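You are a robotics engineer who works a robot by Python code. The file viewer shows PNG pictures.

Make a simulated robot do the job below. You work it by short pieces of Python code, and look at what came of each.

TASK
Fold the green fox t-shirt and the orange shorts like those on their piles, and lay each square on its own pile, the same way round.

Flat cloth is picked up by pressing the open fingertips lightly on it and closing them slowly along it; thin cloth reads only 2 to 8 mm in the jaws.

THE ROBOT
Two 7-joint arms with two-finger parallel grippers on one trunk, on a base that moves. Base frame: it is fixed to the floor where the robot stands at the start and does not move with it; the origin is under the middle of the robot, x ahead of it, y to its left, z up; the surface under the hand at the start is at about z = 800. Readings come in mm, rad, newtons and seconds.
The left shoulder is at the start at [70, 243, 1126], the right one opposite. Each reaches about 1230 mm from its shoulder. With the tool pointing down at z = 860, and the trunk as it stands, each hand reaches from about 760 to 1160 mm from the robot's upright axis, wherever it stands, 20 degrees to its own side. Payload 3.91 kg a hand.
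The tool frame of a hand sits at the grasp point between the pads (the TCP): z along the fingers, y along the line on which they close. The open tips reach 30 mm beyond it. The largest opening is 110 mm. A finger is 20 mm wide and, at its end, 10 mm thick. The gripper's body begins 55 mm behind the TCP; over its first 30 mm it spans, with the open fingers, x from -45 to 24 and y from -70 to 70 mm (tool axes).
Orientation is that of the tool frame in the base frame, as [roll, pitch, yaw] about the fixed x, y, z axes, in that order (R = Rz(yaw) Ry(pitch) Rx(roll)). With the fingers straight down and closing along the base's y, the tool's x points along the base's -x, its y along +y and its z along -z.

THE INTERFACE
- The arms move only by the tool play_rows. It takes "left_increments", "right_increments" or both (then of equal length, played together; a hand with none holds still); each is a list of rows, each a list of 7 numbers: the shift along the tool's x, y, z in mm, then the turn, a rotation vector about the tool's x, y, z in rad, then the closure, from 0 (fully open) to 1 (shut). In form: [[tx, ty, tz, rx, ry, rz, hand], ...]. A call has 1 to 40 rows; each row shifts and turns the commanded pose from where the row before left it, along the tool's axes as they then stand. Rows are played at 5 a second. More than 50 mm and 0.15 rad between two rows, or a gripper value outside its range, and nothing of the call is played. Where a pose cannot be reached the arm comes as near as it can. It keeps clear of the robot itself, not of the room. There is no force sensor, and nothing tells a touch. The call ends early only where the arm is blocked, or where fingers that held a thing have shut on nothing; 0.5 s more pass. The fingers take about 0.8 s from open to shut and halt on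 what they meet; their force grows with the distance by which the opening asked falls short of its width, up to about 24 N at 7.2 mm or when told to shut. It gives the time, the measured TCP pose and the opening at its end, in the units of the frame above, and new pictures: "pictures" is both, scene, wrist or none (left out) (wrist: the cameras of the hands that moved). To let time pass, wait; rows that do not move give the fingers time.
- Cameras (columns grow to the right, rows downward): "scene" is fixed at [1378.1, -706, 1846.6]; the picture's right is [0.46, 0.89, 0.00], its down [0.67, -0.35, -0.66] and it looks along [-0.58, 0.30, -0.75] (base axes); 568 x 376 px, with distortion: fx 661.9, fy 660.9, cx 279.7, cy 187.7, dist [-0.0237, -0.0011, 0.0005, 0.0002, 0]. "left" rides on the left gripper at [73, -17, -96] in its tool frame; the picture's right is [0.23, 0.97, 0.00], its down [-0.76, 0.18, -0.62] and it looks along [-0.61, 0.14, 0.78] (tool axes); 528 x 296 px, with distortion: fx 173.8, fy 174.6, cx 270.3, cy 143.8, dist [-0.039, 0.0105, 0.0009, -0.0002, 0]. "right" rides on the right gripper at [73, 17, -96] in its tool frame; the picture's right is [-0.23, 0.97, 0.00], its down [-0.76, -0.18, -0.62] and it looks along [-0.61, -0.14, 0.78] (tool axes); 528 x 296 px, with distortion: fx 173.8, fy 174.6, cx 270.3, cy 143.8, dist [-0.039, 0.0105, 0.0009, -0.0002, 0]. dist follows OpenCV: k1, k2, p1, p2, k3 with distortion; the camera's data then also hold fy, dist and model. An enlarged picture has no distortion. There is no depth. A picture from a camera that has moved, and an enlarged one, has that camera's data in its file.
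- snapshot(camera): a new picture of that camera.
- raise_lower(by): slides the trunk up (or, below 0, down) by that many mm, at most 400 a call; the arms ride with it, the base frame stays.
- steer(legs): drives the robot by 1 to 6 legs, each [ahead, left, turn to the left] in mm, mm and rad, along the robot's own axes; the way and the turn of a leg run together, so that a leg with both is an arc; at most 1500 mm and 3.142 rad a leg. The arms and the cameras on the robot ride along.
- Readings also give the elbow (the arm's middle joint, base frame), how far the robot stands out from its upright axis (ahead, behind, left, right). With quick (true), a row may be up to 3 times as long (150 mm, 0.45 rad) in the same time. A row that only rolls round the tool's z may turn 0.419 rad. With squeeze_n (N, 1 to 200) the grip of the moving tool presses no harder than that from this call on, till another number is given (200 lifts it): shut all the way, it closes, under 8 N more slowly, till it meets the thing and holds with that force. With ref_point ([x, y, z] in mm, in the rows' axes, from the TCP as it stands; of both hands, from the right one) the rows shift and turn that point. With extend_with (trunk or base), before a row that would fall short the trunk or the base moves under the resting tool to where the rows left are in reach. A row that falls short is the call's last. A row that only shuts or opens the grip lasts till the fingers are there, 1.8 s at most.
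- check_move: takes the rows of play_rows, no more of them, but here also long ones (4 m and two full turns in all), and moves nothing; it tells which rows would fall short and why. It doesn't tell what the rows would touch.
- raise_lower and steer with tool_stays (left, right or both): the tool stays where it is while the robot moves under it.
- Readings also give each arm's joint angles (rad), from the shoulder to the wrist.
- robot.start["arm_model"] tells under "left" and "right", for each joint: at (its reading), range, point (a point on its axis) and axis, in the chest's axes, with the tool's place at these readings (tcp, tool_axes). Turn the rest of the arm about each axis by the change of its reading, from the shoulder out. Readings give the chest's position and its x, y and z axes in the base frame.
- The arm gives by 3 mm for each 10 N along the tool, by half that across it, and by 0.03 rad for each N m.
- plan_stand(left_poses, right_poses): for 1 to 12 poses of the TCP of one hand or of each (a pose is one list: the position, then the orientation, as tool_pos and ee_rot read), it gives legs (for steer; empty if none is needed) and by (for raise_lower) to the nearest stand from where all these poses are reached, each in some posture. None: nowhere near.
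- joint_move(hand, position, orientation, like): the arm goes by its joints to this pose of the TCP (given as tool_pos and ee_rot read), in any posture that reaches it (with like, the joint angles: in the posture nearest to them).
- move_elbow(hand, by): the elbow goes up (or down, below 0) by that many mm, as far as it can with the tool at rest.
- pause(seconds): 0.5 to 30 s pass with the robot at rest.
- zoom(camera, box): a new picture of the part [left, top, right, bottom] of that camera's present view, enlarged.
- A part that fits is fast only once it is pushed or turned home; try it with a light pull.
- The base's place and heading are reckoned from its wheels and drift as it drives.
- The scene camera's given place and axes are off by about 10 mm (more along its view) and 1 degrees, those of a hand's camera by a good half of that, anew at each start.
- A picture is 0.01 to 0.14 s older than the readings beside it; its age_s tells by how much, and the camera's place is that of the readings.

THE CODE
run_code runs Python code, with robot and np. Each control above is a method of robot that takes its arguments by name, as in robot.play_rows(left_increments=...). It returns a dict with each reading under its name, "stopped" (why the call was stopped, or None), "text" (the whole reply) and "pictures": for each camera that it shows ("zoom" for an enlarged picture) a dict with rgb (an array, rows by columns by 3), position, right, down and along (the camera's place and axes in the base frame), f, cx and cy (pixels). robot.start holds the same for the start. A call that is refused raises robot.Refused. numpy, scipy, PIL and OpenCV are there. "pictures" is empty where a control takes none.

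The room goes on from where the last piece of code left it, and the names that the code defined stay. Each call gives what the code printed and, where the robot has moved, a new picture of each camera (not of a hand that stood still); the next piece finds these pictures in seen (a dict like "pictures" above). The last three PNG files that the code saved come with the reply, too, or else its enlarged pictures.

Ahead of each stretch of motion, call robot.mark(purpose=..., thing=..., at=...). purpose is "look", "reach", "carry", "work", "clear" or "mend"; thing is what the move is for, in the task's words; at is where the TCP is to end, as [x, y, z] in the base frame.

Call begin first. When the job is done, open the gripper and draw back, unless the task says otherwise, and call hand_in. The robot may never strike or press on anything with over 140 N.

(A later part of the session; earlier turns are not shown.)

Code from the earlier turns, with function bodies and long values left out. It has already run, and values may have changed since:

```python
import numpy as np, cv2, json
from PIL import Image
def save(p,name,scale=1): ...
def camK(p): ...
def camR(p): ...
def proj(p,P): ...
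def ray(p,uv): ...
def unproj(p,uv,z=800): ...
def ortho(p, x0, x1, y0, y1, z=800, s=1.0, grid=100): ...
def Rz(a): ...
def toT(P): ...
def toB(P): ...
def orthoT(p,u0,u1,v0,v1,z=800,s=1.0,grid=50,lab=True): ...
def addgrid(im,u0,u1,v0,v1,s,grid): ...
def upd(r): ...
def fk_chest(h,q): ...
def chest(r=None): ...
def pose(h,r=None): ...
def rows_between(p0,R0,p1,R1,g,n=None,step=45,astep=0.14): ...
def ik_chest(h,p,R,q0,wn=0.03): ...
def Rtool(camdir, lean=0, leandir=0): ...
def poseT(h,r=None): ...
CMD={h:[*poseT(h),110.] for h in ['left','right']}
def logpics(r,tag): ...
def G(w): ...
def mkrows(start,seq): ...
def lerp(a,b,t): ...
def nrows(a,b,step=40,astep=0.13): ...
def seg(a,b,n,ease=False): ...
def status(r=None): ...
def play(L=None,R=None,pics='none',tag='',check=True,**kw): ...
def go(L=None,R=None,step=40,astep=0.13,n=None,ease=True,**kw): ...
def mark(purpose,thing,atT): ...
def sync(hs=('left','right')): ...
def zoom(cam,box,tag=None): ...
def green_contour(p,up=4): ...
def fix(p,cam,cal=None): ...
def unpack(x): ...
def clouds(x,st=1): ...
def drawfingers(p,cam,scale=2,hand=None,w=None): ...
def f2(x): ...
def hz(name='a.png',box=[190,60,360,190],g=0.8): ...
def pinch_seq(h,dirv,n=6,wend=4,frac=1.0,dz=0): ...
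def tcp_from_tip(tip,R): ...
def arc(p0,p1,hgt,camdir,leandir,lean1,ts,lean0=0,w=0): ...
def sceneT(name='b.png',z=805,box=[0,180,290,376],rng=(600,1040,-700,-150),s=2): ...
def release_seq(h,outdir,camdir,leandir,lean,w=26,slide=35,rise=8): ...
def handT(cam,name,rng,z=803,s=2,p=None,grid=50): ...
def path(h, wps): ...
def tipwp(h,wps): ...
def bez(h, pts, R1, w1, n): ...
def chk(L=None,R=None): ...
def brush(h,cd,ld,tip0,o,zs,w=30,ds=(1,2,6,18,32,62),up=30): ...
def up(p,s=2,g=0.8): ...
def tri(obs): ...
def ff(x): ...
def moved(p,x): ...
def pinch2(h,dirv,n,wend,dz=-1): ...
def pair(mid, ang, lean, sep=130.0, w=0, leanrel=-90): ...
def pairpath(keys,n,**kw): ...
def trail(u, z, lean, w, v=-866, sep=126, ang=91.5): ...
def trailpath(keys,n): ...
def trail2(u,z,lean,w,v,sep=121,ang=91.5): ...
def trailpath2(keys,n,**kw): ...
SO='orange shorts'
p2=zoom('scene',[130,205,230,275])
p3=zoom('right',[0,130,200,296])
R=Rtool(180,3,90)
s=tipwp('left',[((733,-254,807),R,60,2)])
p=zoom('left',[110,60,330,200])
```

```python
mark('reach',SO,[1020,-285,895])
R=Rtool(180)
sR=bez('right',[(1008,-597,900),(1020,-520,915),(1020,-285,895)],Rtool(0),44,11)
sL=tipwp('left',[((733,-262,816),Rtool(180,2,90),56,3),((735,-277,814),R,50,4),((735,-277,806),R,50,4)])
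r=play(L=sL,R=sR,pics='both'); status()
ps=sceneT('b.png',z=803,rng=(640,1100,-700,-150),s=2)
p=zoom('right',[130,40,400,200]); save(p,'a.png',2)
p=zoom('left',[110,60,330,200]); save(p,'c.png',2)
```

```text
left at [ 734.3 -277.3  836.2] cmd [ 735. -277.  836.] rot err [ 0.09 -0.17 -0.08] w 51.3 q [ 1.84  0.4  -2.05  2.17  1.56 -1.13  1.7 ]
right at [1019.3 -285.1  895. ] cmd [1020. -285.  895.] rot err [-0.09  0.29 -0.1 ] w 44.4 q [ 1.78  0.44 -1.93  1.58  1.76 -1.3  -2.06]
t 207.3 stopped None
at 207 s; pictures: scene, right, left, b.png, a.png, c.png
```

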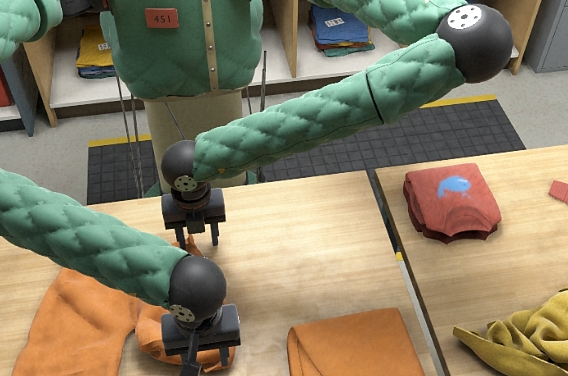

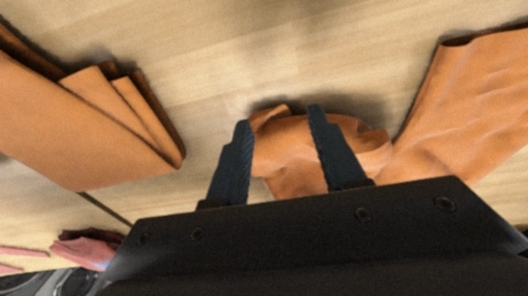

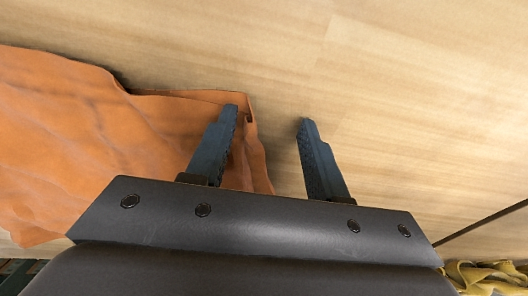

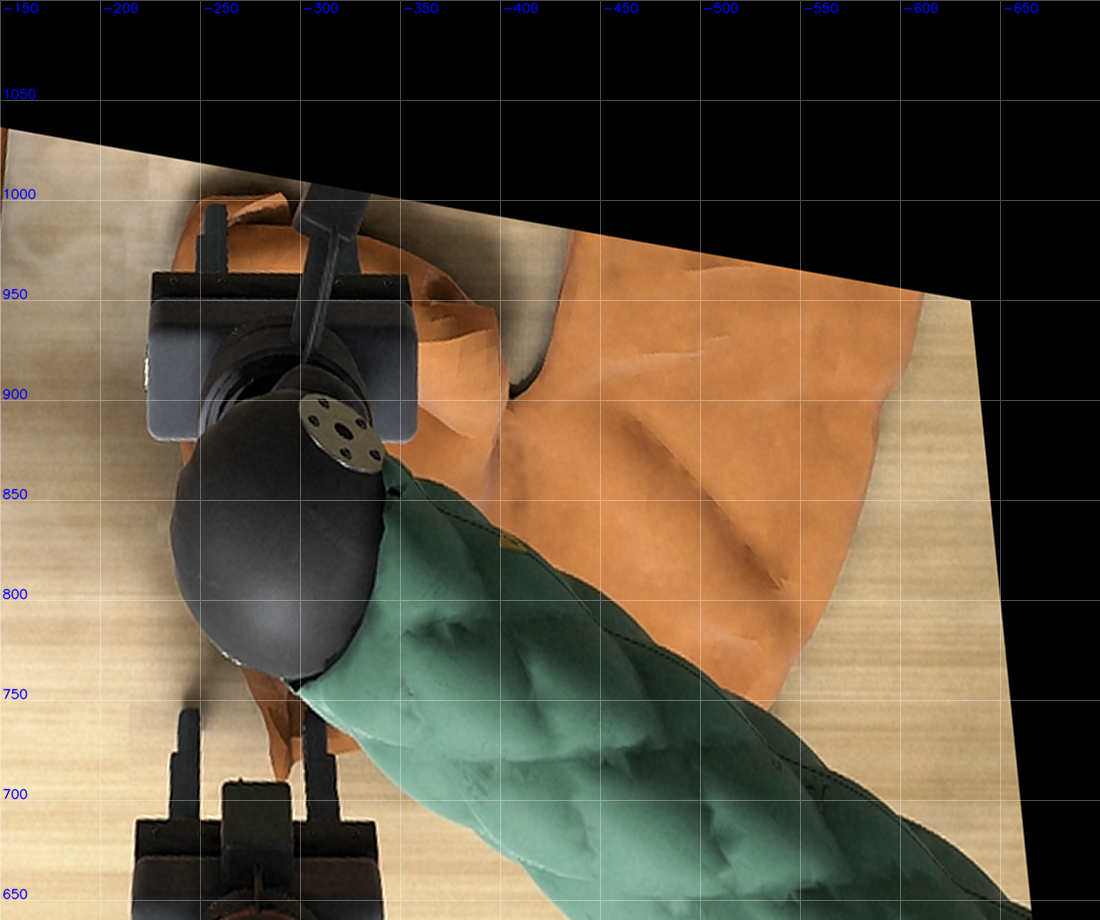

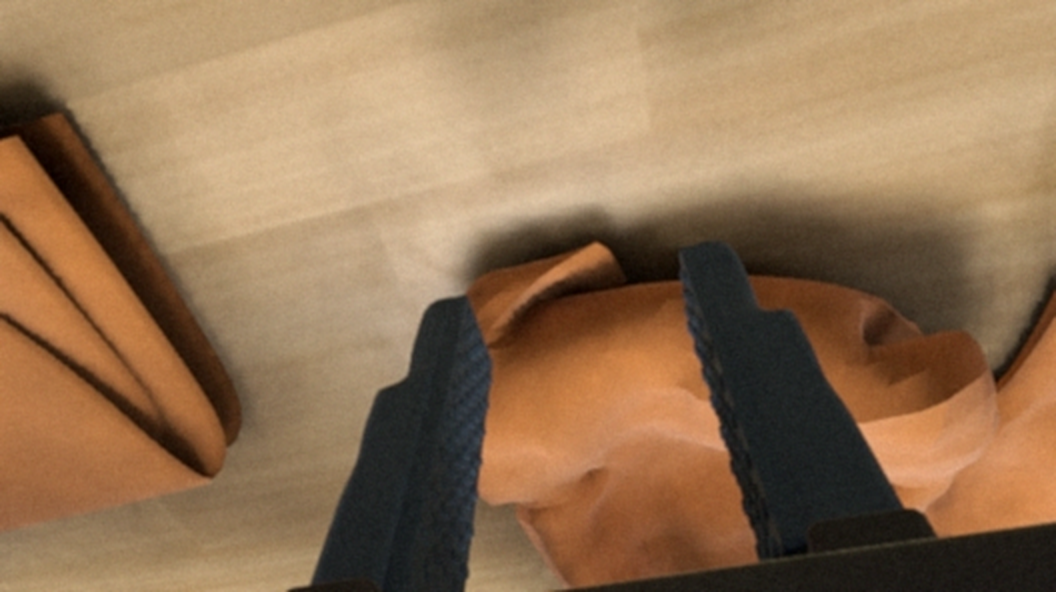

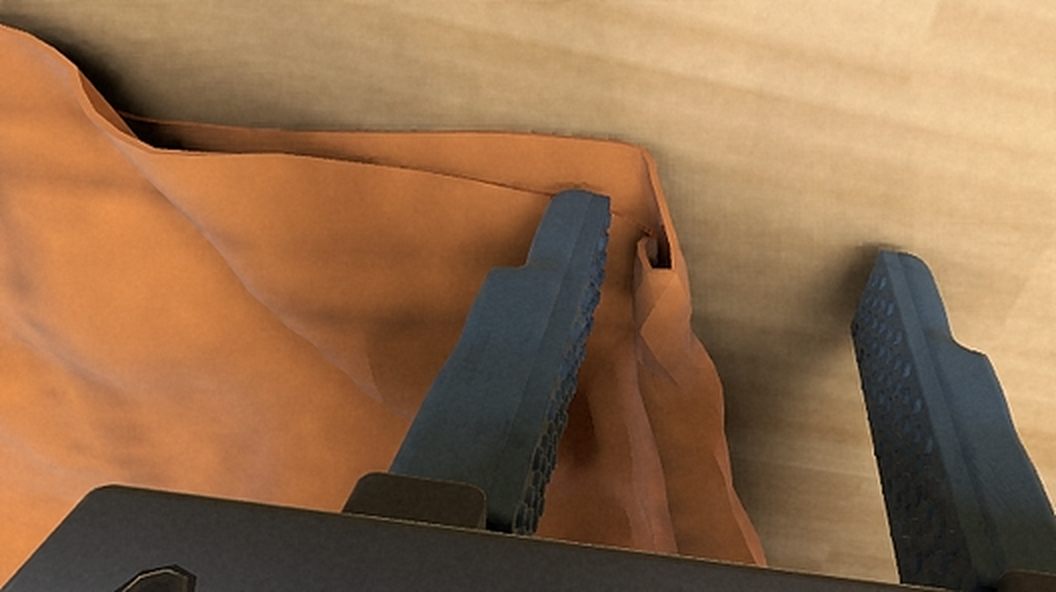

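```python
pr=zoom('right',[230,85,320,140]); save(pr,'a.png',2)
psz=zoom('scene',[170,335,245,376]); save(psz,'b.png',2)
print(pr['rgb'].shape,psz['rgb'].shape)
```

```text
(296, 528, 3) (377, 568, 3)
at 207 s; pictures: a.png, b.png
```

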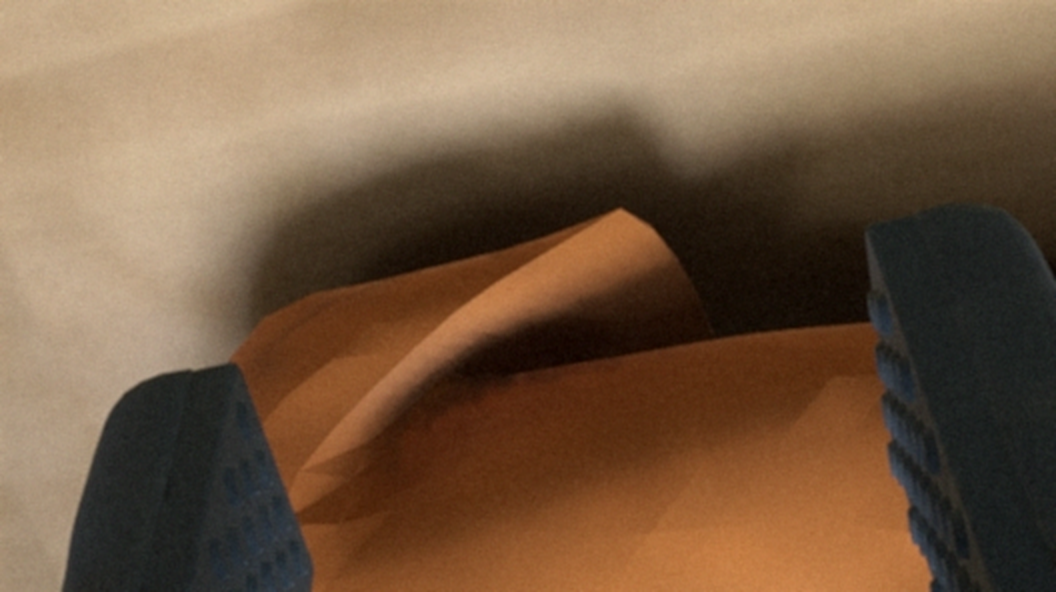

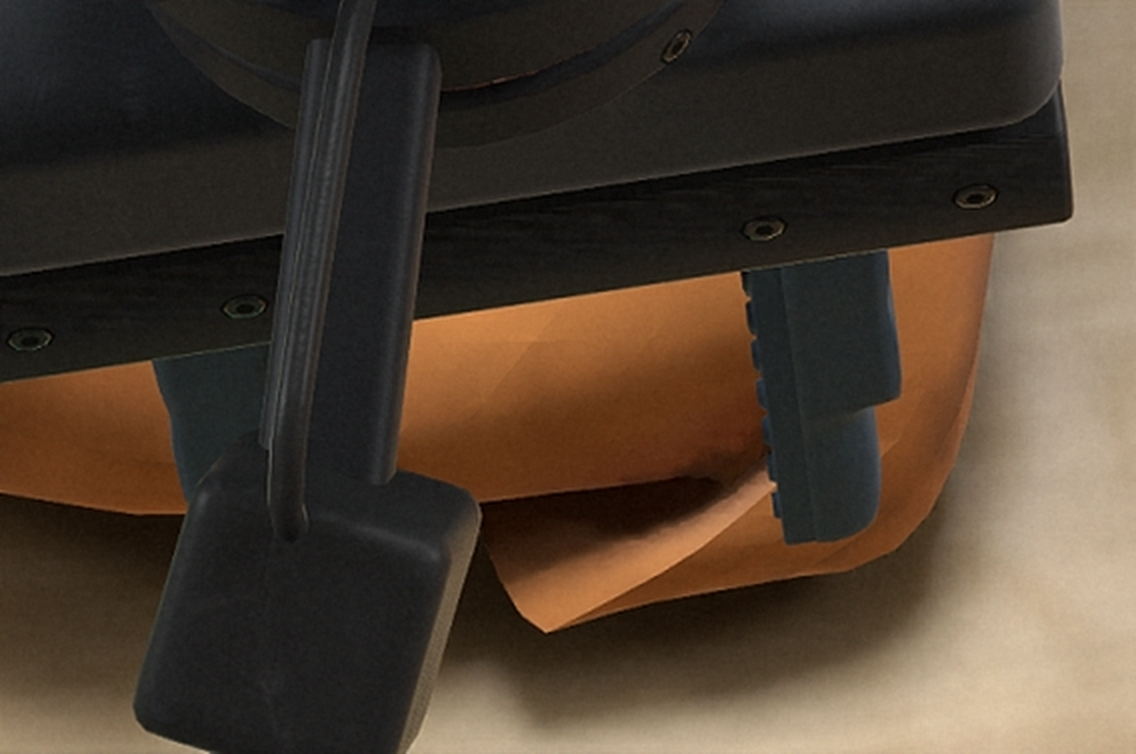

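```python
fr=fix(pr,'right'); fs=fix(psz,'scene')
for a,b in [((621,208),(548,632)),((652,228),(522,616)),((265,315),(895,550)),((315,292),(845,572))]:
    print(tri([(fr,np.array(a)/2),(fs,np.array(b)/2)]))
for a in [(621,208),(652,228),(712,332),(265,315),(300,470),(440,330),(500,378),(700,338),(860,322)]:
    print(a,[toT(unproj(fr,np.array(a)/2,z)).ravel()[:2].round(0) for z in (803,820,835)])
print(toT(fr['position']),toT(fs['position']))
```

```text
(array([ 984.67, -290.9 ,  762.65]), [0.6, 0.6])
(array([ 975.81, -294.06,  751.14]), [0.0, 0.0])
(array([ 998.54, -250.57,  797.21]), [0.4, 0.4])
(array([ 998.99, -256.4 ,  795.02]), [0.3, 0.3])
(621, 208) [array([1005., -292.]), array([1014., -293.]), array([1021., -293.])]
(652, 228) [array([1002., -295.]), array([1011., -295.]), array([1018., -296.])]
(712, 332) [array([ 988., -299.]), array([ 998., -299.]), array([1007., -299.])]
(265, 315) [array([1002., -252.]), array([1011., -256.]), array([1018., -260.])]
(300, 470) [array([ 982., -250.]), array([ 992., -254.]), array([1002., -258.])]
(440, 330) [array([ 996., -270.]), array([1005., -273.]), array([1013., -275.])]
(500, 378) [array([ 988., -275.]), array([ 998., -277.]), array([1007., -279.])]
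(700, 338) [array([ 988., -298.]), array([ 998., -298.]), array([1007., -298.])]
(860, 322) [array([ 986., -315.]), array([ 996., -313.]), array([1005., -312.])]
[1093.8  -298.18  983.29] [1511.75 -254.44 1836.08]
at 207 s; pictures: none, as the robot has not moved
```

```python
mark('reach',SO,[1016,-281,876])
R=Rtool(-70)
s=path('right',[((1016,-281,876),R,28,9)])
r=play(R=s,pics='both'); status()
pr2=zoom('right',[200,70,350,170]); save(pr2,'a.png',2)
handT('right','b.png',(900,1080,-400,-200),z=820,s=4,grid=20)
```

```text
left at [ 734.4 -277.4  836. ] cmd [ 735. -277.  836.] rot err [-0.02 -0.17 -0.08] w 51.3 q [ 1.84  0.4  -2.05  2.17  1.56 -1.13  1.7 ]
right at [1016.2 -281.6  875.6] cmd [1016. -281.  876.] rot err [-0.13  0.35  0.11] w 27.4 q [ 1.81  0.42 -2.02  1.58  1.8  -1.23 -0.84]
t 210.1 stopped None
at 210 s; pictures: scene, right, a.png, b.png
```

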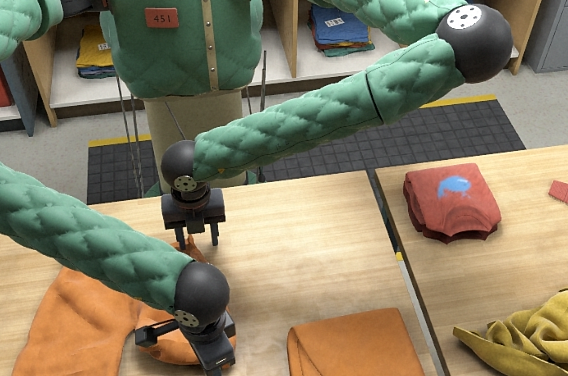

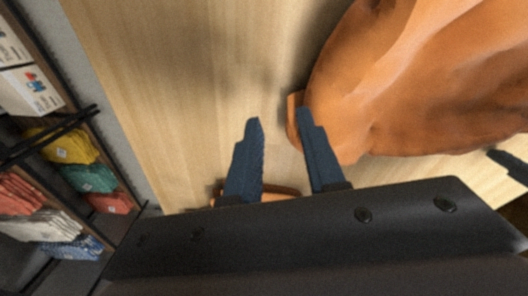

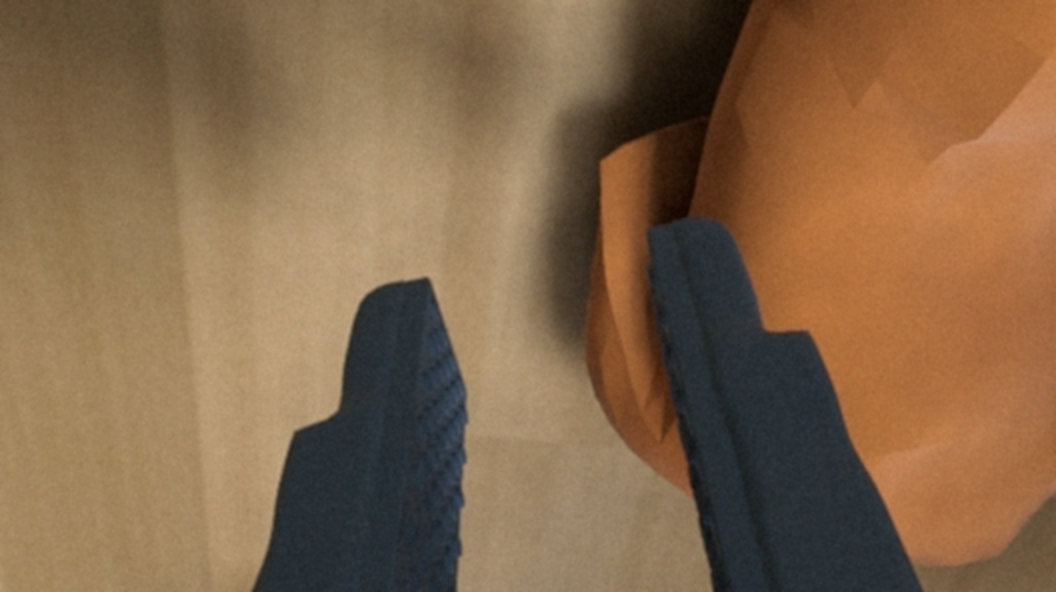

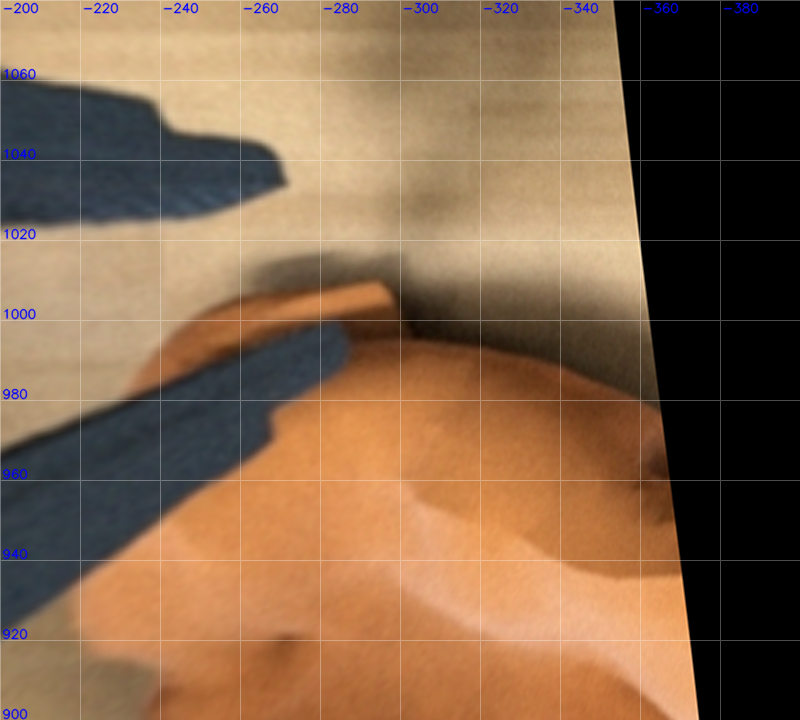

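```python
fr2=fix(pr2,'right')
for a,b in [((621,208),(601,160)),((652,228),(622,146)),((300,470),(660,440)),((712,332),(700,118)),((315,292),(588,380))]:
    print(tri([(fr,np.array(a)/2),(fr2,np.array(b)/2)]))
print(toT(fr2['position']))
```

```text
(array([1008.7 , -291.82,  812.19]), [1.1, 1.1])
(array([1005.87, -294.45,  812.27]), [1.1, 1.1])
(array([ 995.83, -255.35,  831.94]), [3.7, 3.7])
(array([ 993.93, -299.2 ,  812.37]), [0.2, 0.2])
(array([1008.44, -259.67,  821.94]), [4.6, 4.6])
[1031.74 -353.48  964.36]
at 210 s; pictures: none, as the robot has not moved
```

```python
mark('reach',SO,[1010,-277,834])
R=Rtool(-74)
s=tipwp('right',[((1013,-278,826),R,24,2),((1012,-277,812),R,24,2),((1010,-277,804),R,24,2)])
r=play(R=s,pics='both'); status()
pr2=zoom('right',[200,70,350,170]); save(pr2,'a.png',2)
```

```text
left at [ 734.3 -277.3  836.1] cmd [ 735. -277.  836.] rot err [-0.02 -0.17 -0.08] w 51.3 q [ 1.84  0.4  -2.05  2.17  1.56 -1.13  1.7 ]
right at [1009.6 -276.9  834.3] cmd [1010. -277.  834.] rot err [-0.19  0.04 -0.02] w 24.2 q [ 1.78  0.41 -2.04  1.58  1.76 -1.18 -0.75]
t 211.7 stopped None
at 212 s; pictures: scene, right, a.png
```

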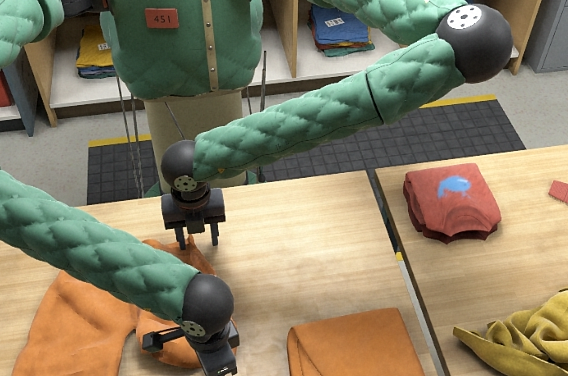

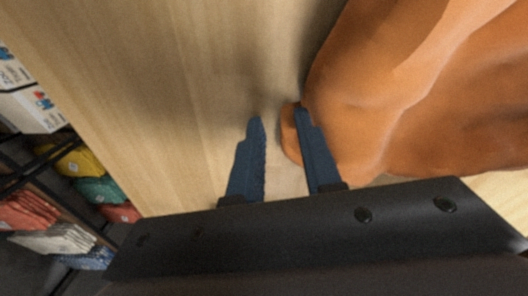

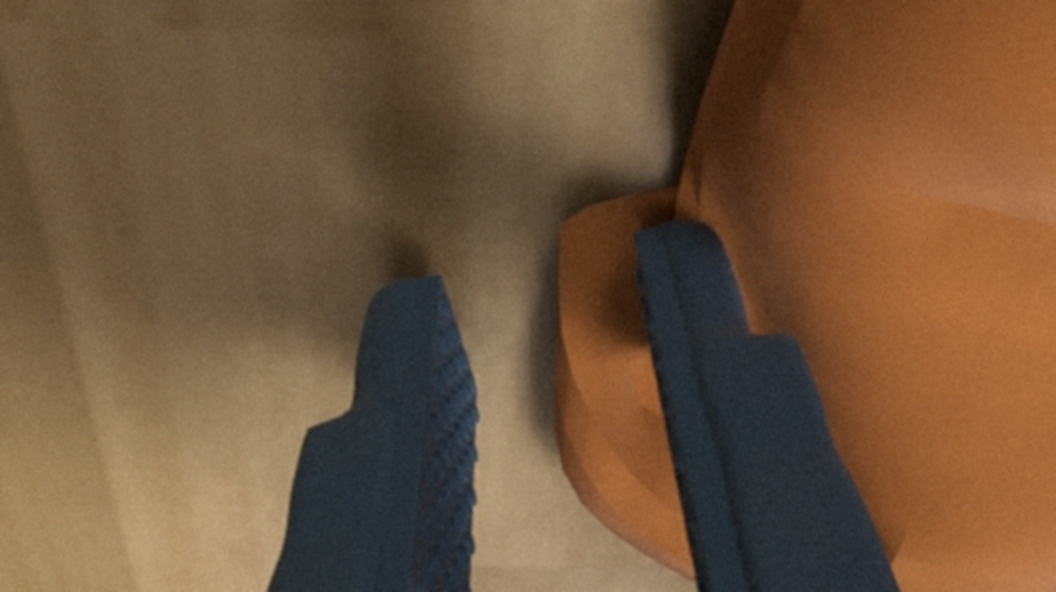

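```python
mark('work',SO,[1000,-280,832])
d=-np.array([np.cos(np.radians(16)),np.sin(np.radians(16)),0])
sR=path('right',[(CMD['right'][0]+[0,0,-2.5],CMD['right'][1],24,1)])
c0=CMD['right']; CMD['right']=sR[-1]; sR+=pinch_seq('right',d,n=6,wend=4,frac=0.9); CMD['right']=c0
sL=path('left',[(CMD['left'][0]+[0,0,-3],CMD['left'][1],50,1)])
c0=CMD['left']; CMD['left']=sL[-1]; sL+=pinch_seq('left',(0,-1,0),n=6,wend=4,frac=0.85); CMD['left']=c0
r=play(L=sL,R=sR,pics='both'); status()
hz('a.png',[200,60,350,170])
```

```text
left at [ 734.5 -296.9  834.1] cmd [ 735.  -296.6  833. ] rot err [ 0.32 -0.17 -0.08] w 3.2 q [ 1.83  0.36 -2.04  2.14  1.57 -1.13  1.72]
right at [1001.9 -278.6  836.4] cmd [1001.3 -279.5  831.5] rot err [-0.17  0.17  0.1 ] w 2.5 q [ 1.78  0.42 -2.04  1.6   1.76 -1.18 -0.74]
t 213.4 stopped None
at 213 s; pictures: scene, right, left, a.png
```

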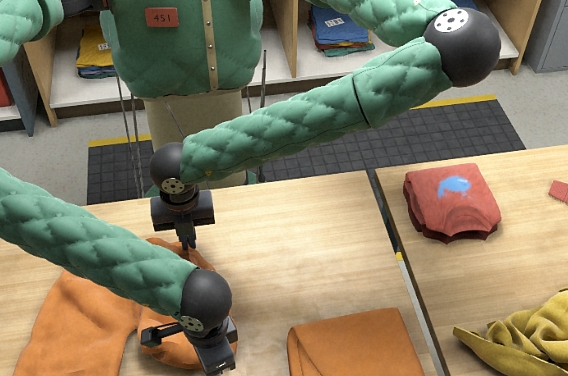

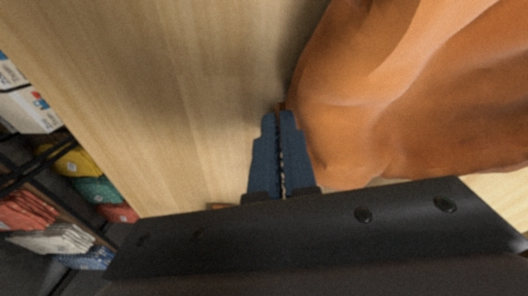

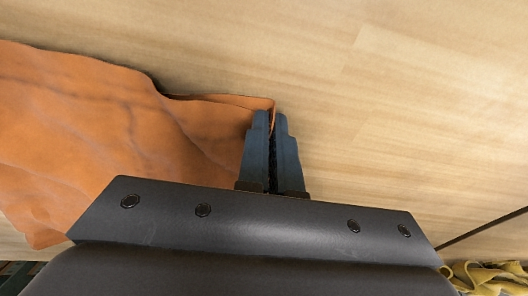

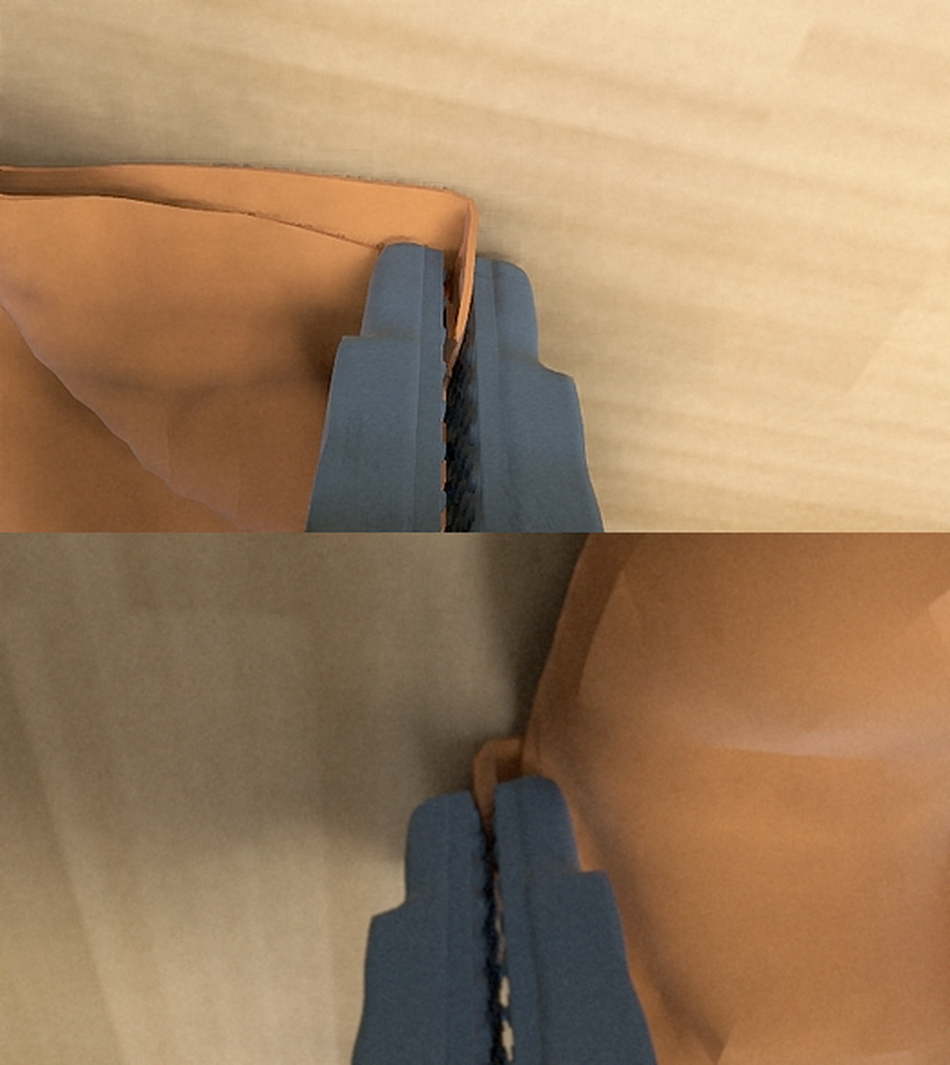

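```python
mark('work',SO,[1012,-208,880])
sR=bez('right',[(1018,-272,848),(1028,-235,870),(1012,-208,880)],Rtool(5),0,11)
sL=path('left',[((735,-290,842),Rtool(180),0,11)])
r=play(L=sL,R=sR,pics='both'); status()
ps=sceneT('b.png',z=803,rng=(640,1100,-700,-100),s=2)
pr=seen_r=r['pictures']['right']; save(pr,'a.png',2)
```

```text
left at [ 734.3 -290.2  841.3] cmd [ 735. -290.  842.] rot err [ 0.21 -0.11 -0.08] w 3.0 q [ 1.84  0.38 -2.04  2.15  1.58 -1.14  1.71]
right at [1011.6 -207.4  879.2] cmd [1012. -208.  880.] rot err [-0.02 -0.   -0.18] w 2.3 q [ 1.76  0.33 -1.92  1.53  1.76 -1.29 -2.08]
t 216.1 stopped None
at 216 s; pictures: scene, right, left, b.png, a.png
```

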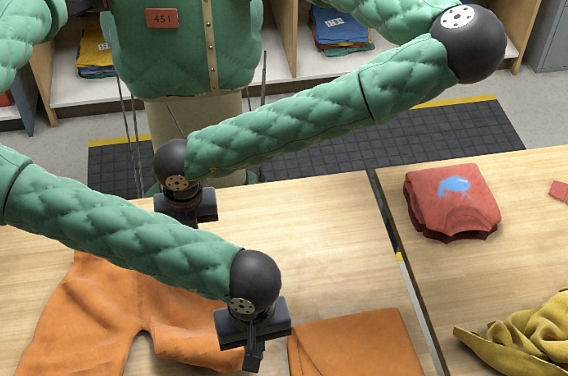

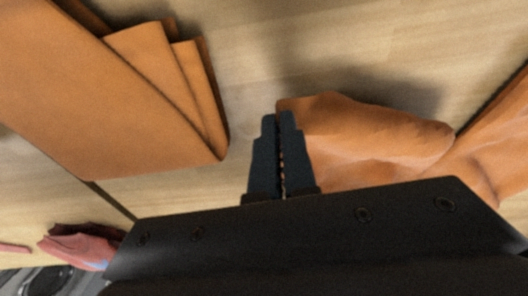

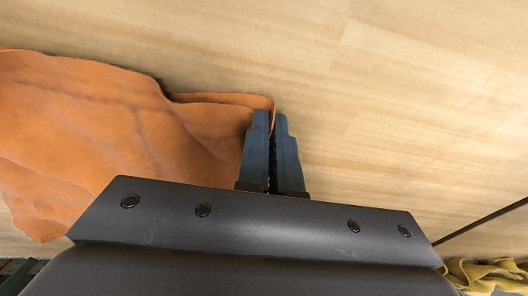

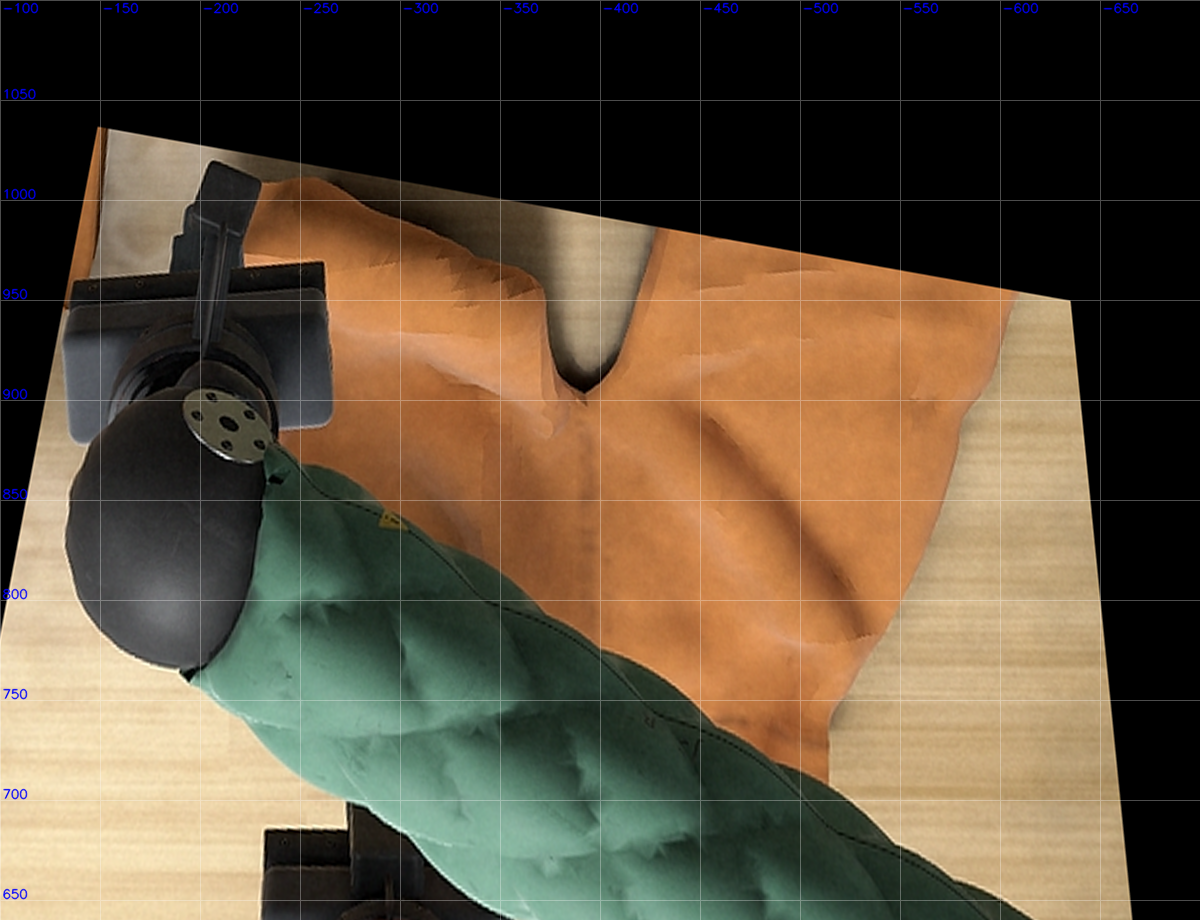

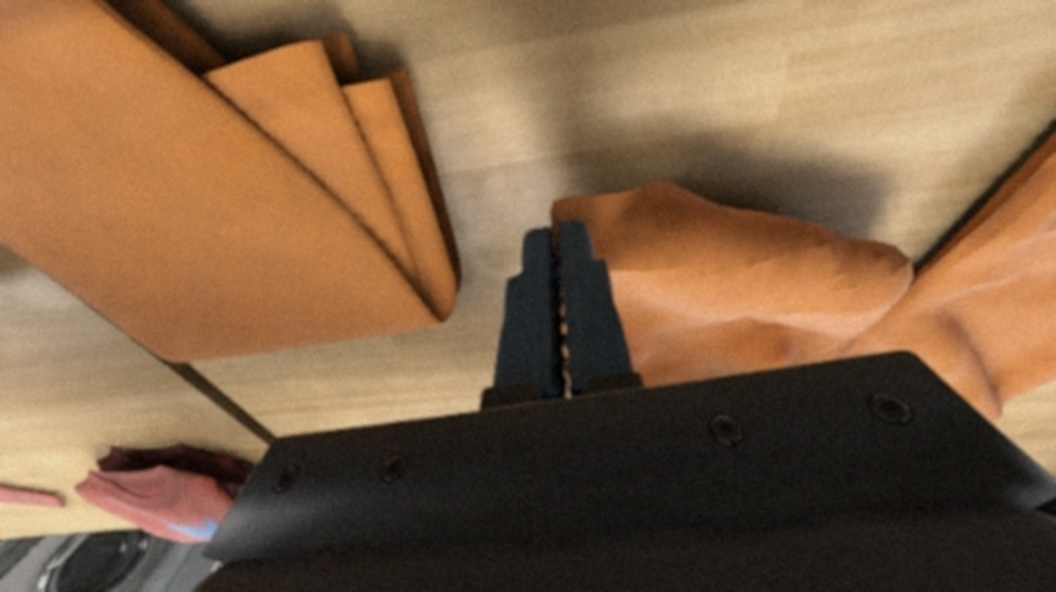

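```python
def foldrows(ts):
    sL=[];sR=[]
    for t in ts:
        ph=np.pi*t
        tipL=np.array([735,-393+104*np.cos(ph),812+88*np.sin(ph)]); RL=Rtool(180,32*t,-90)
        ph2=np.radians(13)+(np.pi-np.radians(13))*t
        tipR=np.array([1012+3*t,-393+(190+7*t)*np.cos(ph2),812+166*np.sin(ph2)]); RR=Rtool(5-15*t,32*t,-90)
        sL.append([tcp_from_tip(tipL,RL),RL,0]); sR.append([tcp_from_tip(tipR,RR),RR,0])
    return sL,sR
TS=np.arange(1,19)/18
sL,sR=foldrows(TS)
print(chk(sL,sR))
```

```text
every row is in reach
None
at 216 s; pictures: scene
```

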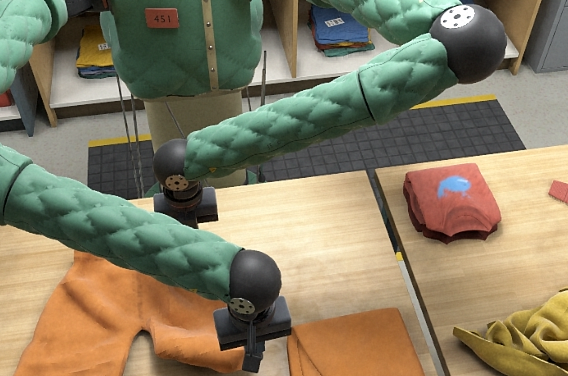

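```python
mark('work',SO,[1015,-605,840])
r=play(L=sL[:11],R=sR[:11],pics='both'); status()
ps=zoom('scene',[0,180,290,376]); save(ps,'b.png',2)
im=np.vstack([r['pictures']['left']['rgb'],r['pictures']['right']['rgb']]); Image.fromarray(im).resize((im.shape[1]*2,im.shape[0]*2),Image.LANCZOS).save('a.png')
```

```text
left at [ 734.  -439.2  922. ] cmd [ 735.  -438.6  923. ] rot err [ 0.02 -0.52 -0.02] w 3.0 q [ 1.95 -0.01 -1.94  1.86  1.89 -1.46  1.72]
right at [1013.6 -484.3  991.9] cmd [1013.8 -485.3  990.6] rot err [-0.1   0.1  -0.24] w 2.3 q [ 1.8   0.86 -1.78  1.67  1.95 -1.27 -2.31]
t 219.7 stopped None
at 220 s; pictures: scene, right, left, b.png, a.png
```

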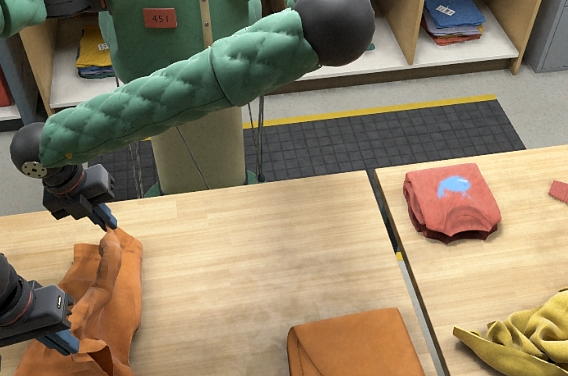

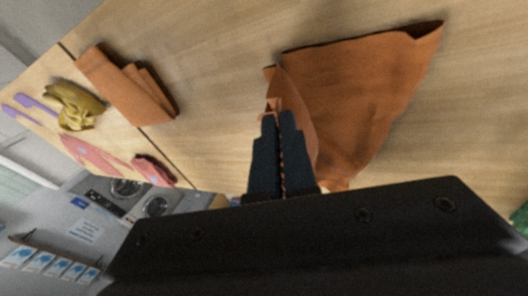

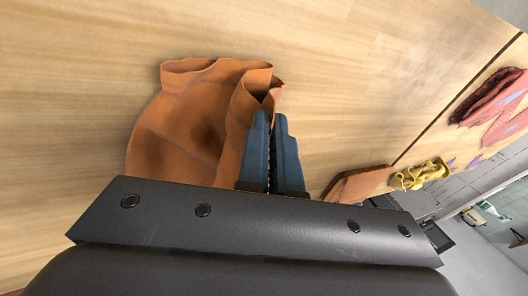

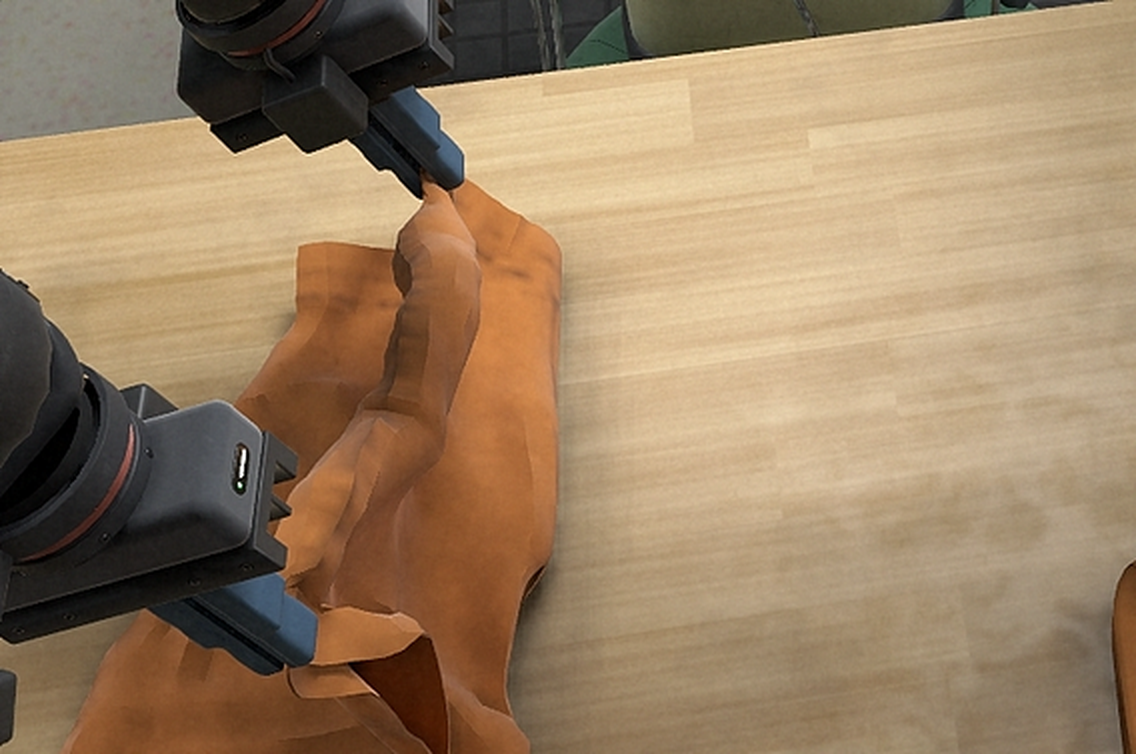

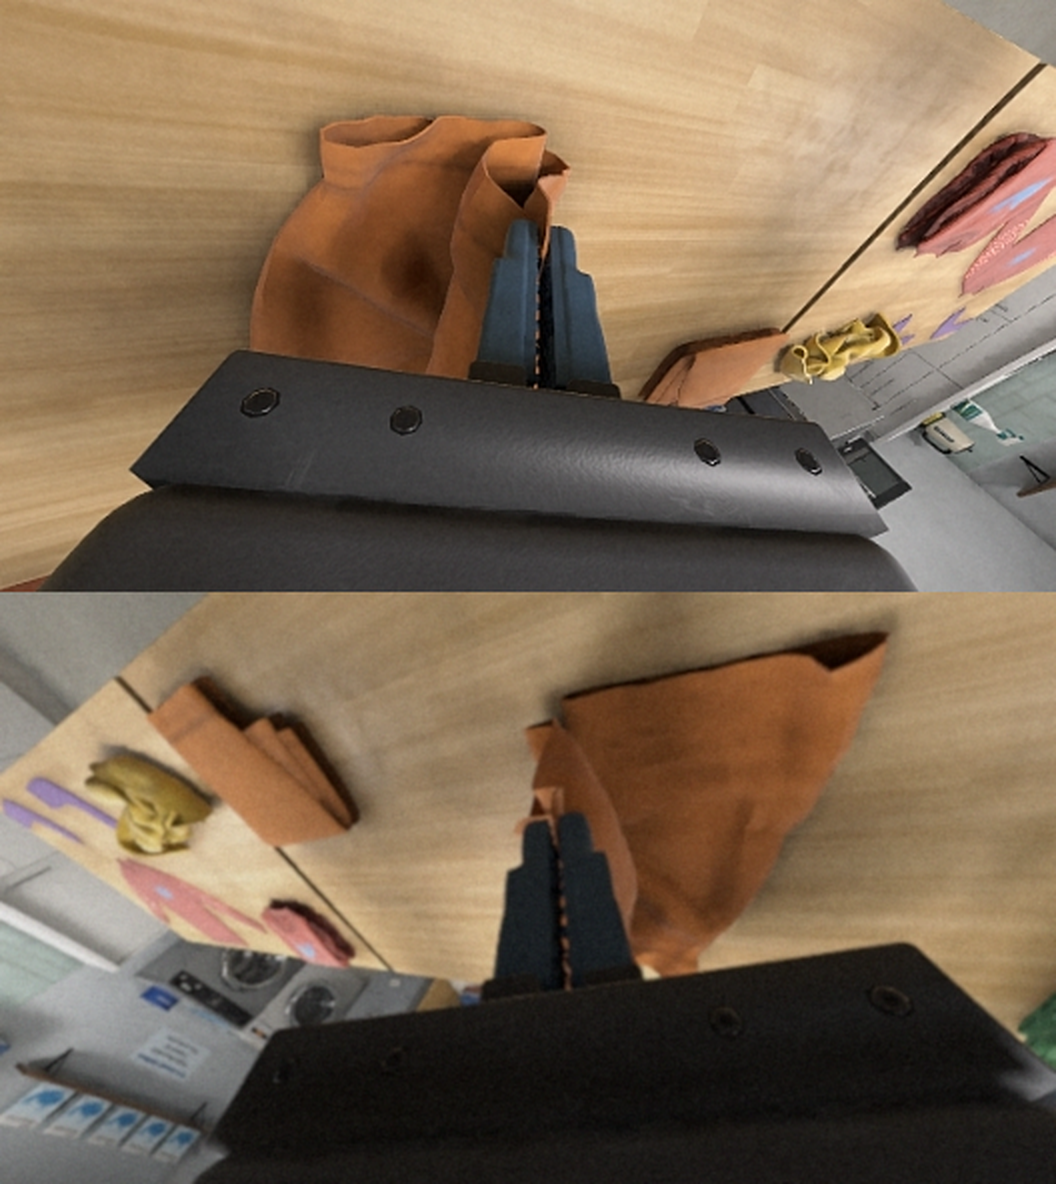

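```python
handT('right','a.png',(820,1100,-680,-330),z=803,s=2.5,grid=20)
handT('left','b.png',(660,900,-620,-330),z=803,s=3,grid=20)
ps=sceneT('c.png',z=803,rng=(660,1020,-660,-330),s=2.5)
```

```text
at 220 s; pictures: a.png, b.png, c.png
```

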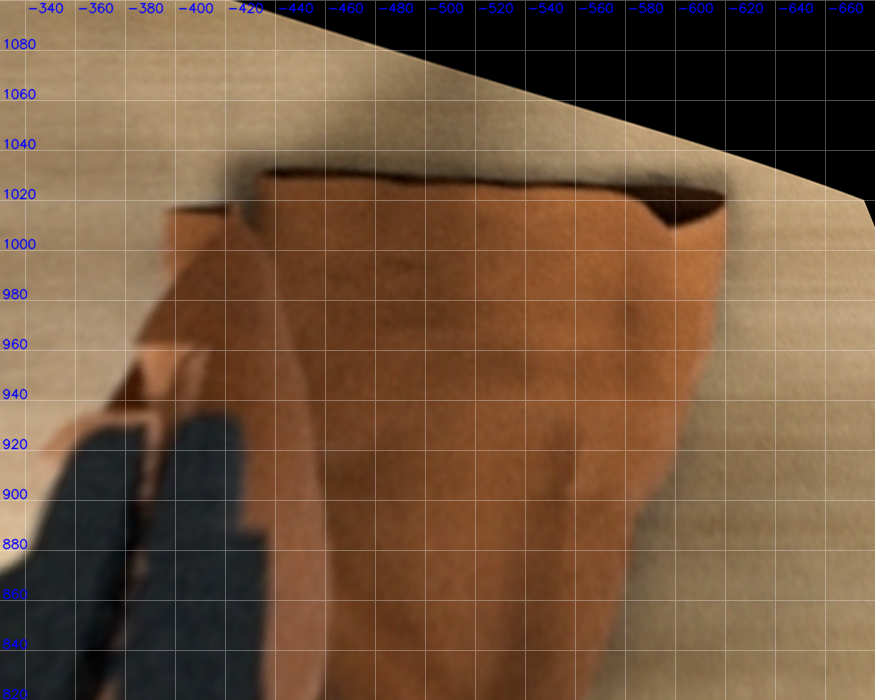

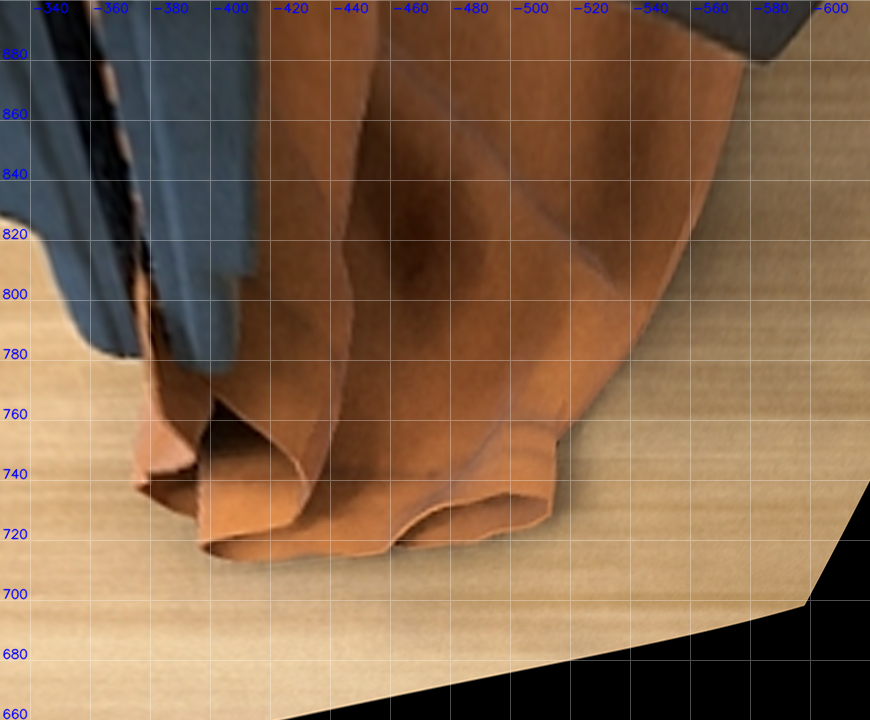

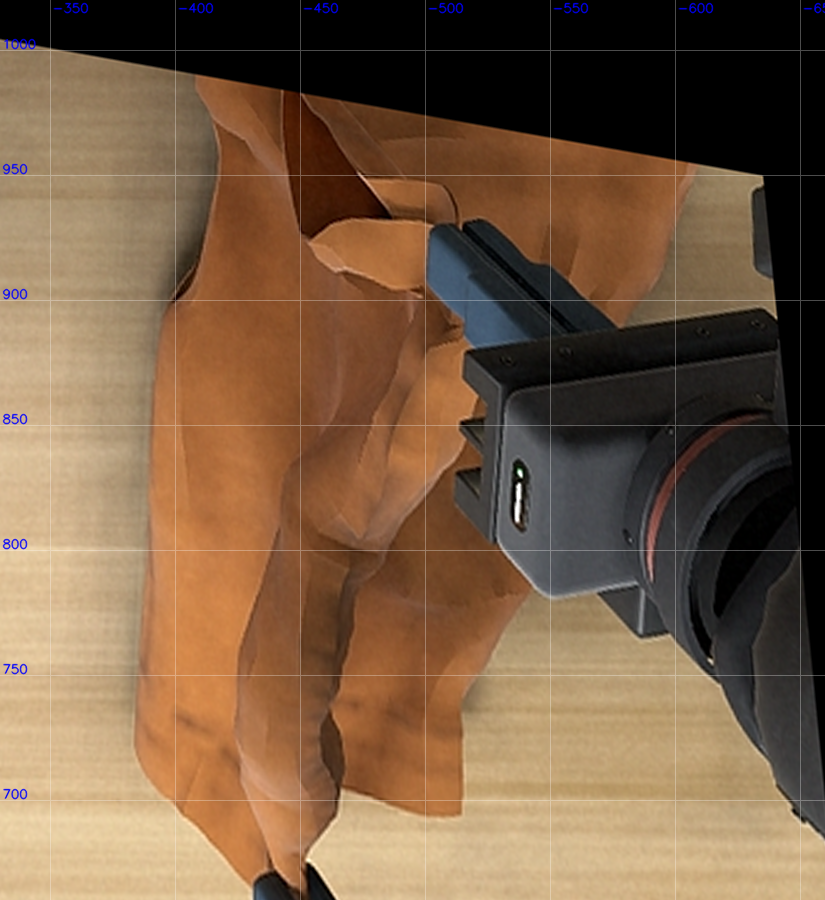

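```python
sL2=[];sR2=[]
for i,(a,b) in enumerate(zip(sL[11:],sR[11:])):
    k=(i+1)/7
    sL2.append([a[0]+k*np.array([-4,1,1]),a[1],0]); sR2.append([b[0]+k*np.array([-3,-12,0]),b[1],0])
r=play(L=sL2,R=sR2,pics='both'); status()
ps=zoom('scene',[0,180,290,376]); save(ps,'b.png',2)
im=np.vstack([r['pictures']['left']['rgb'],r['pictures']['right']['rgb']]); Image.fromarray(im).resize((im.shape[1]*2,im.shape[0]*2),Image.LANCZOS).save('a.png')
```

```text
left at [ 730.4 -513.1  837.8] cmd [ 731.  -511.9  838.4] rot err [ 0.12 -0.52  0.09] w 3.0 q [ 1.86 -0.25 -2.05  1.62  1.92 -1.58  1.71]
right at [1011.1 -617.8  838.7] cmd [1012.  -617.9  837.4] rot err [ 0.01  0.11 -0.08] w 2.3 q [ 1.55  1.03 -1.76  1.57  2.08 -1.11 -2.59]
t 221.6 stopped None
at 222 s; pictures: scene, right, left, b.png, a.png
```

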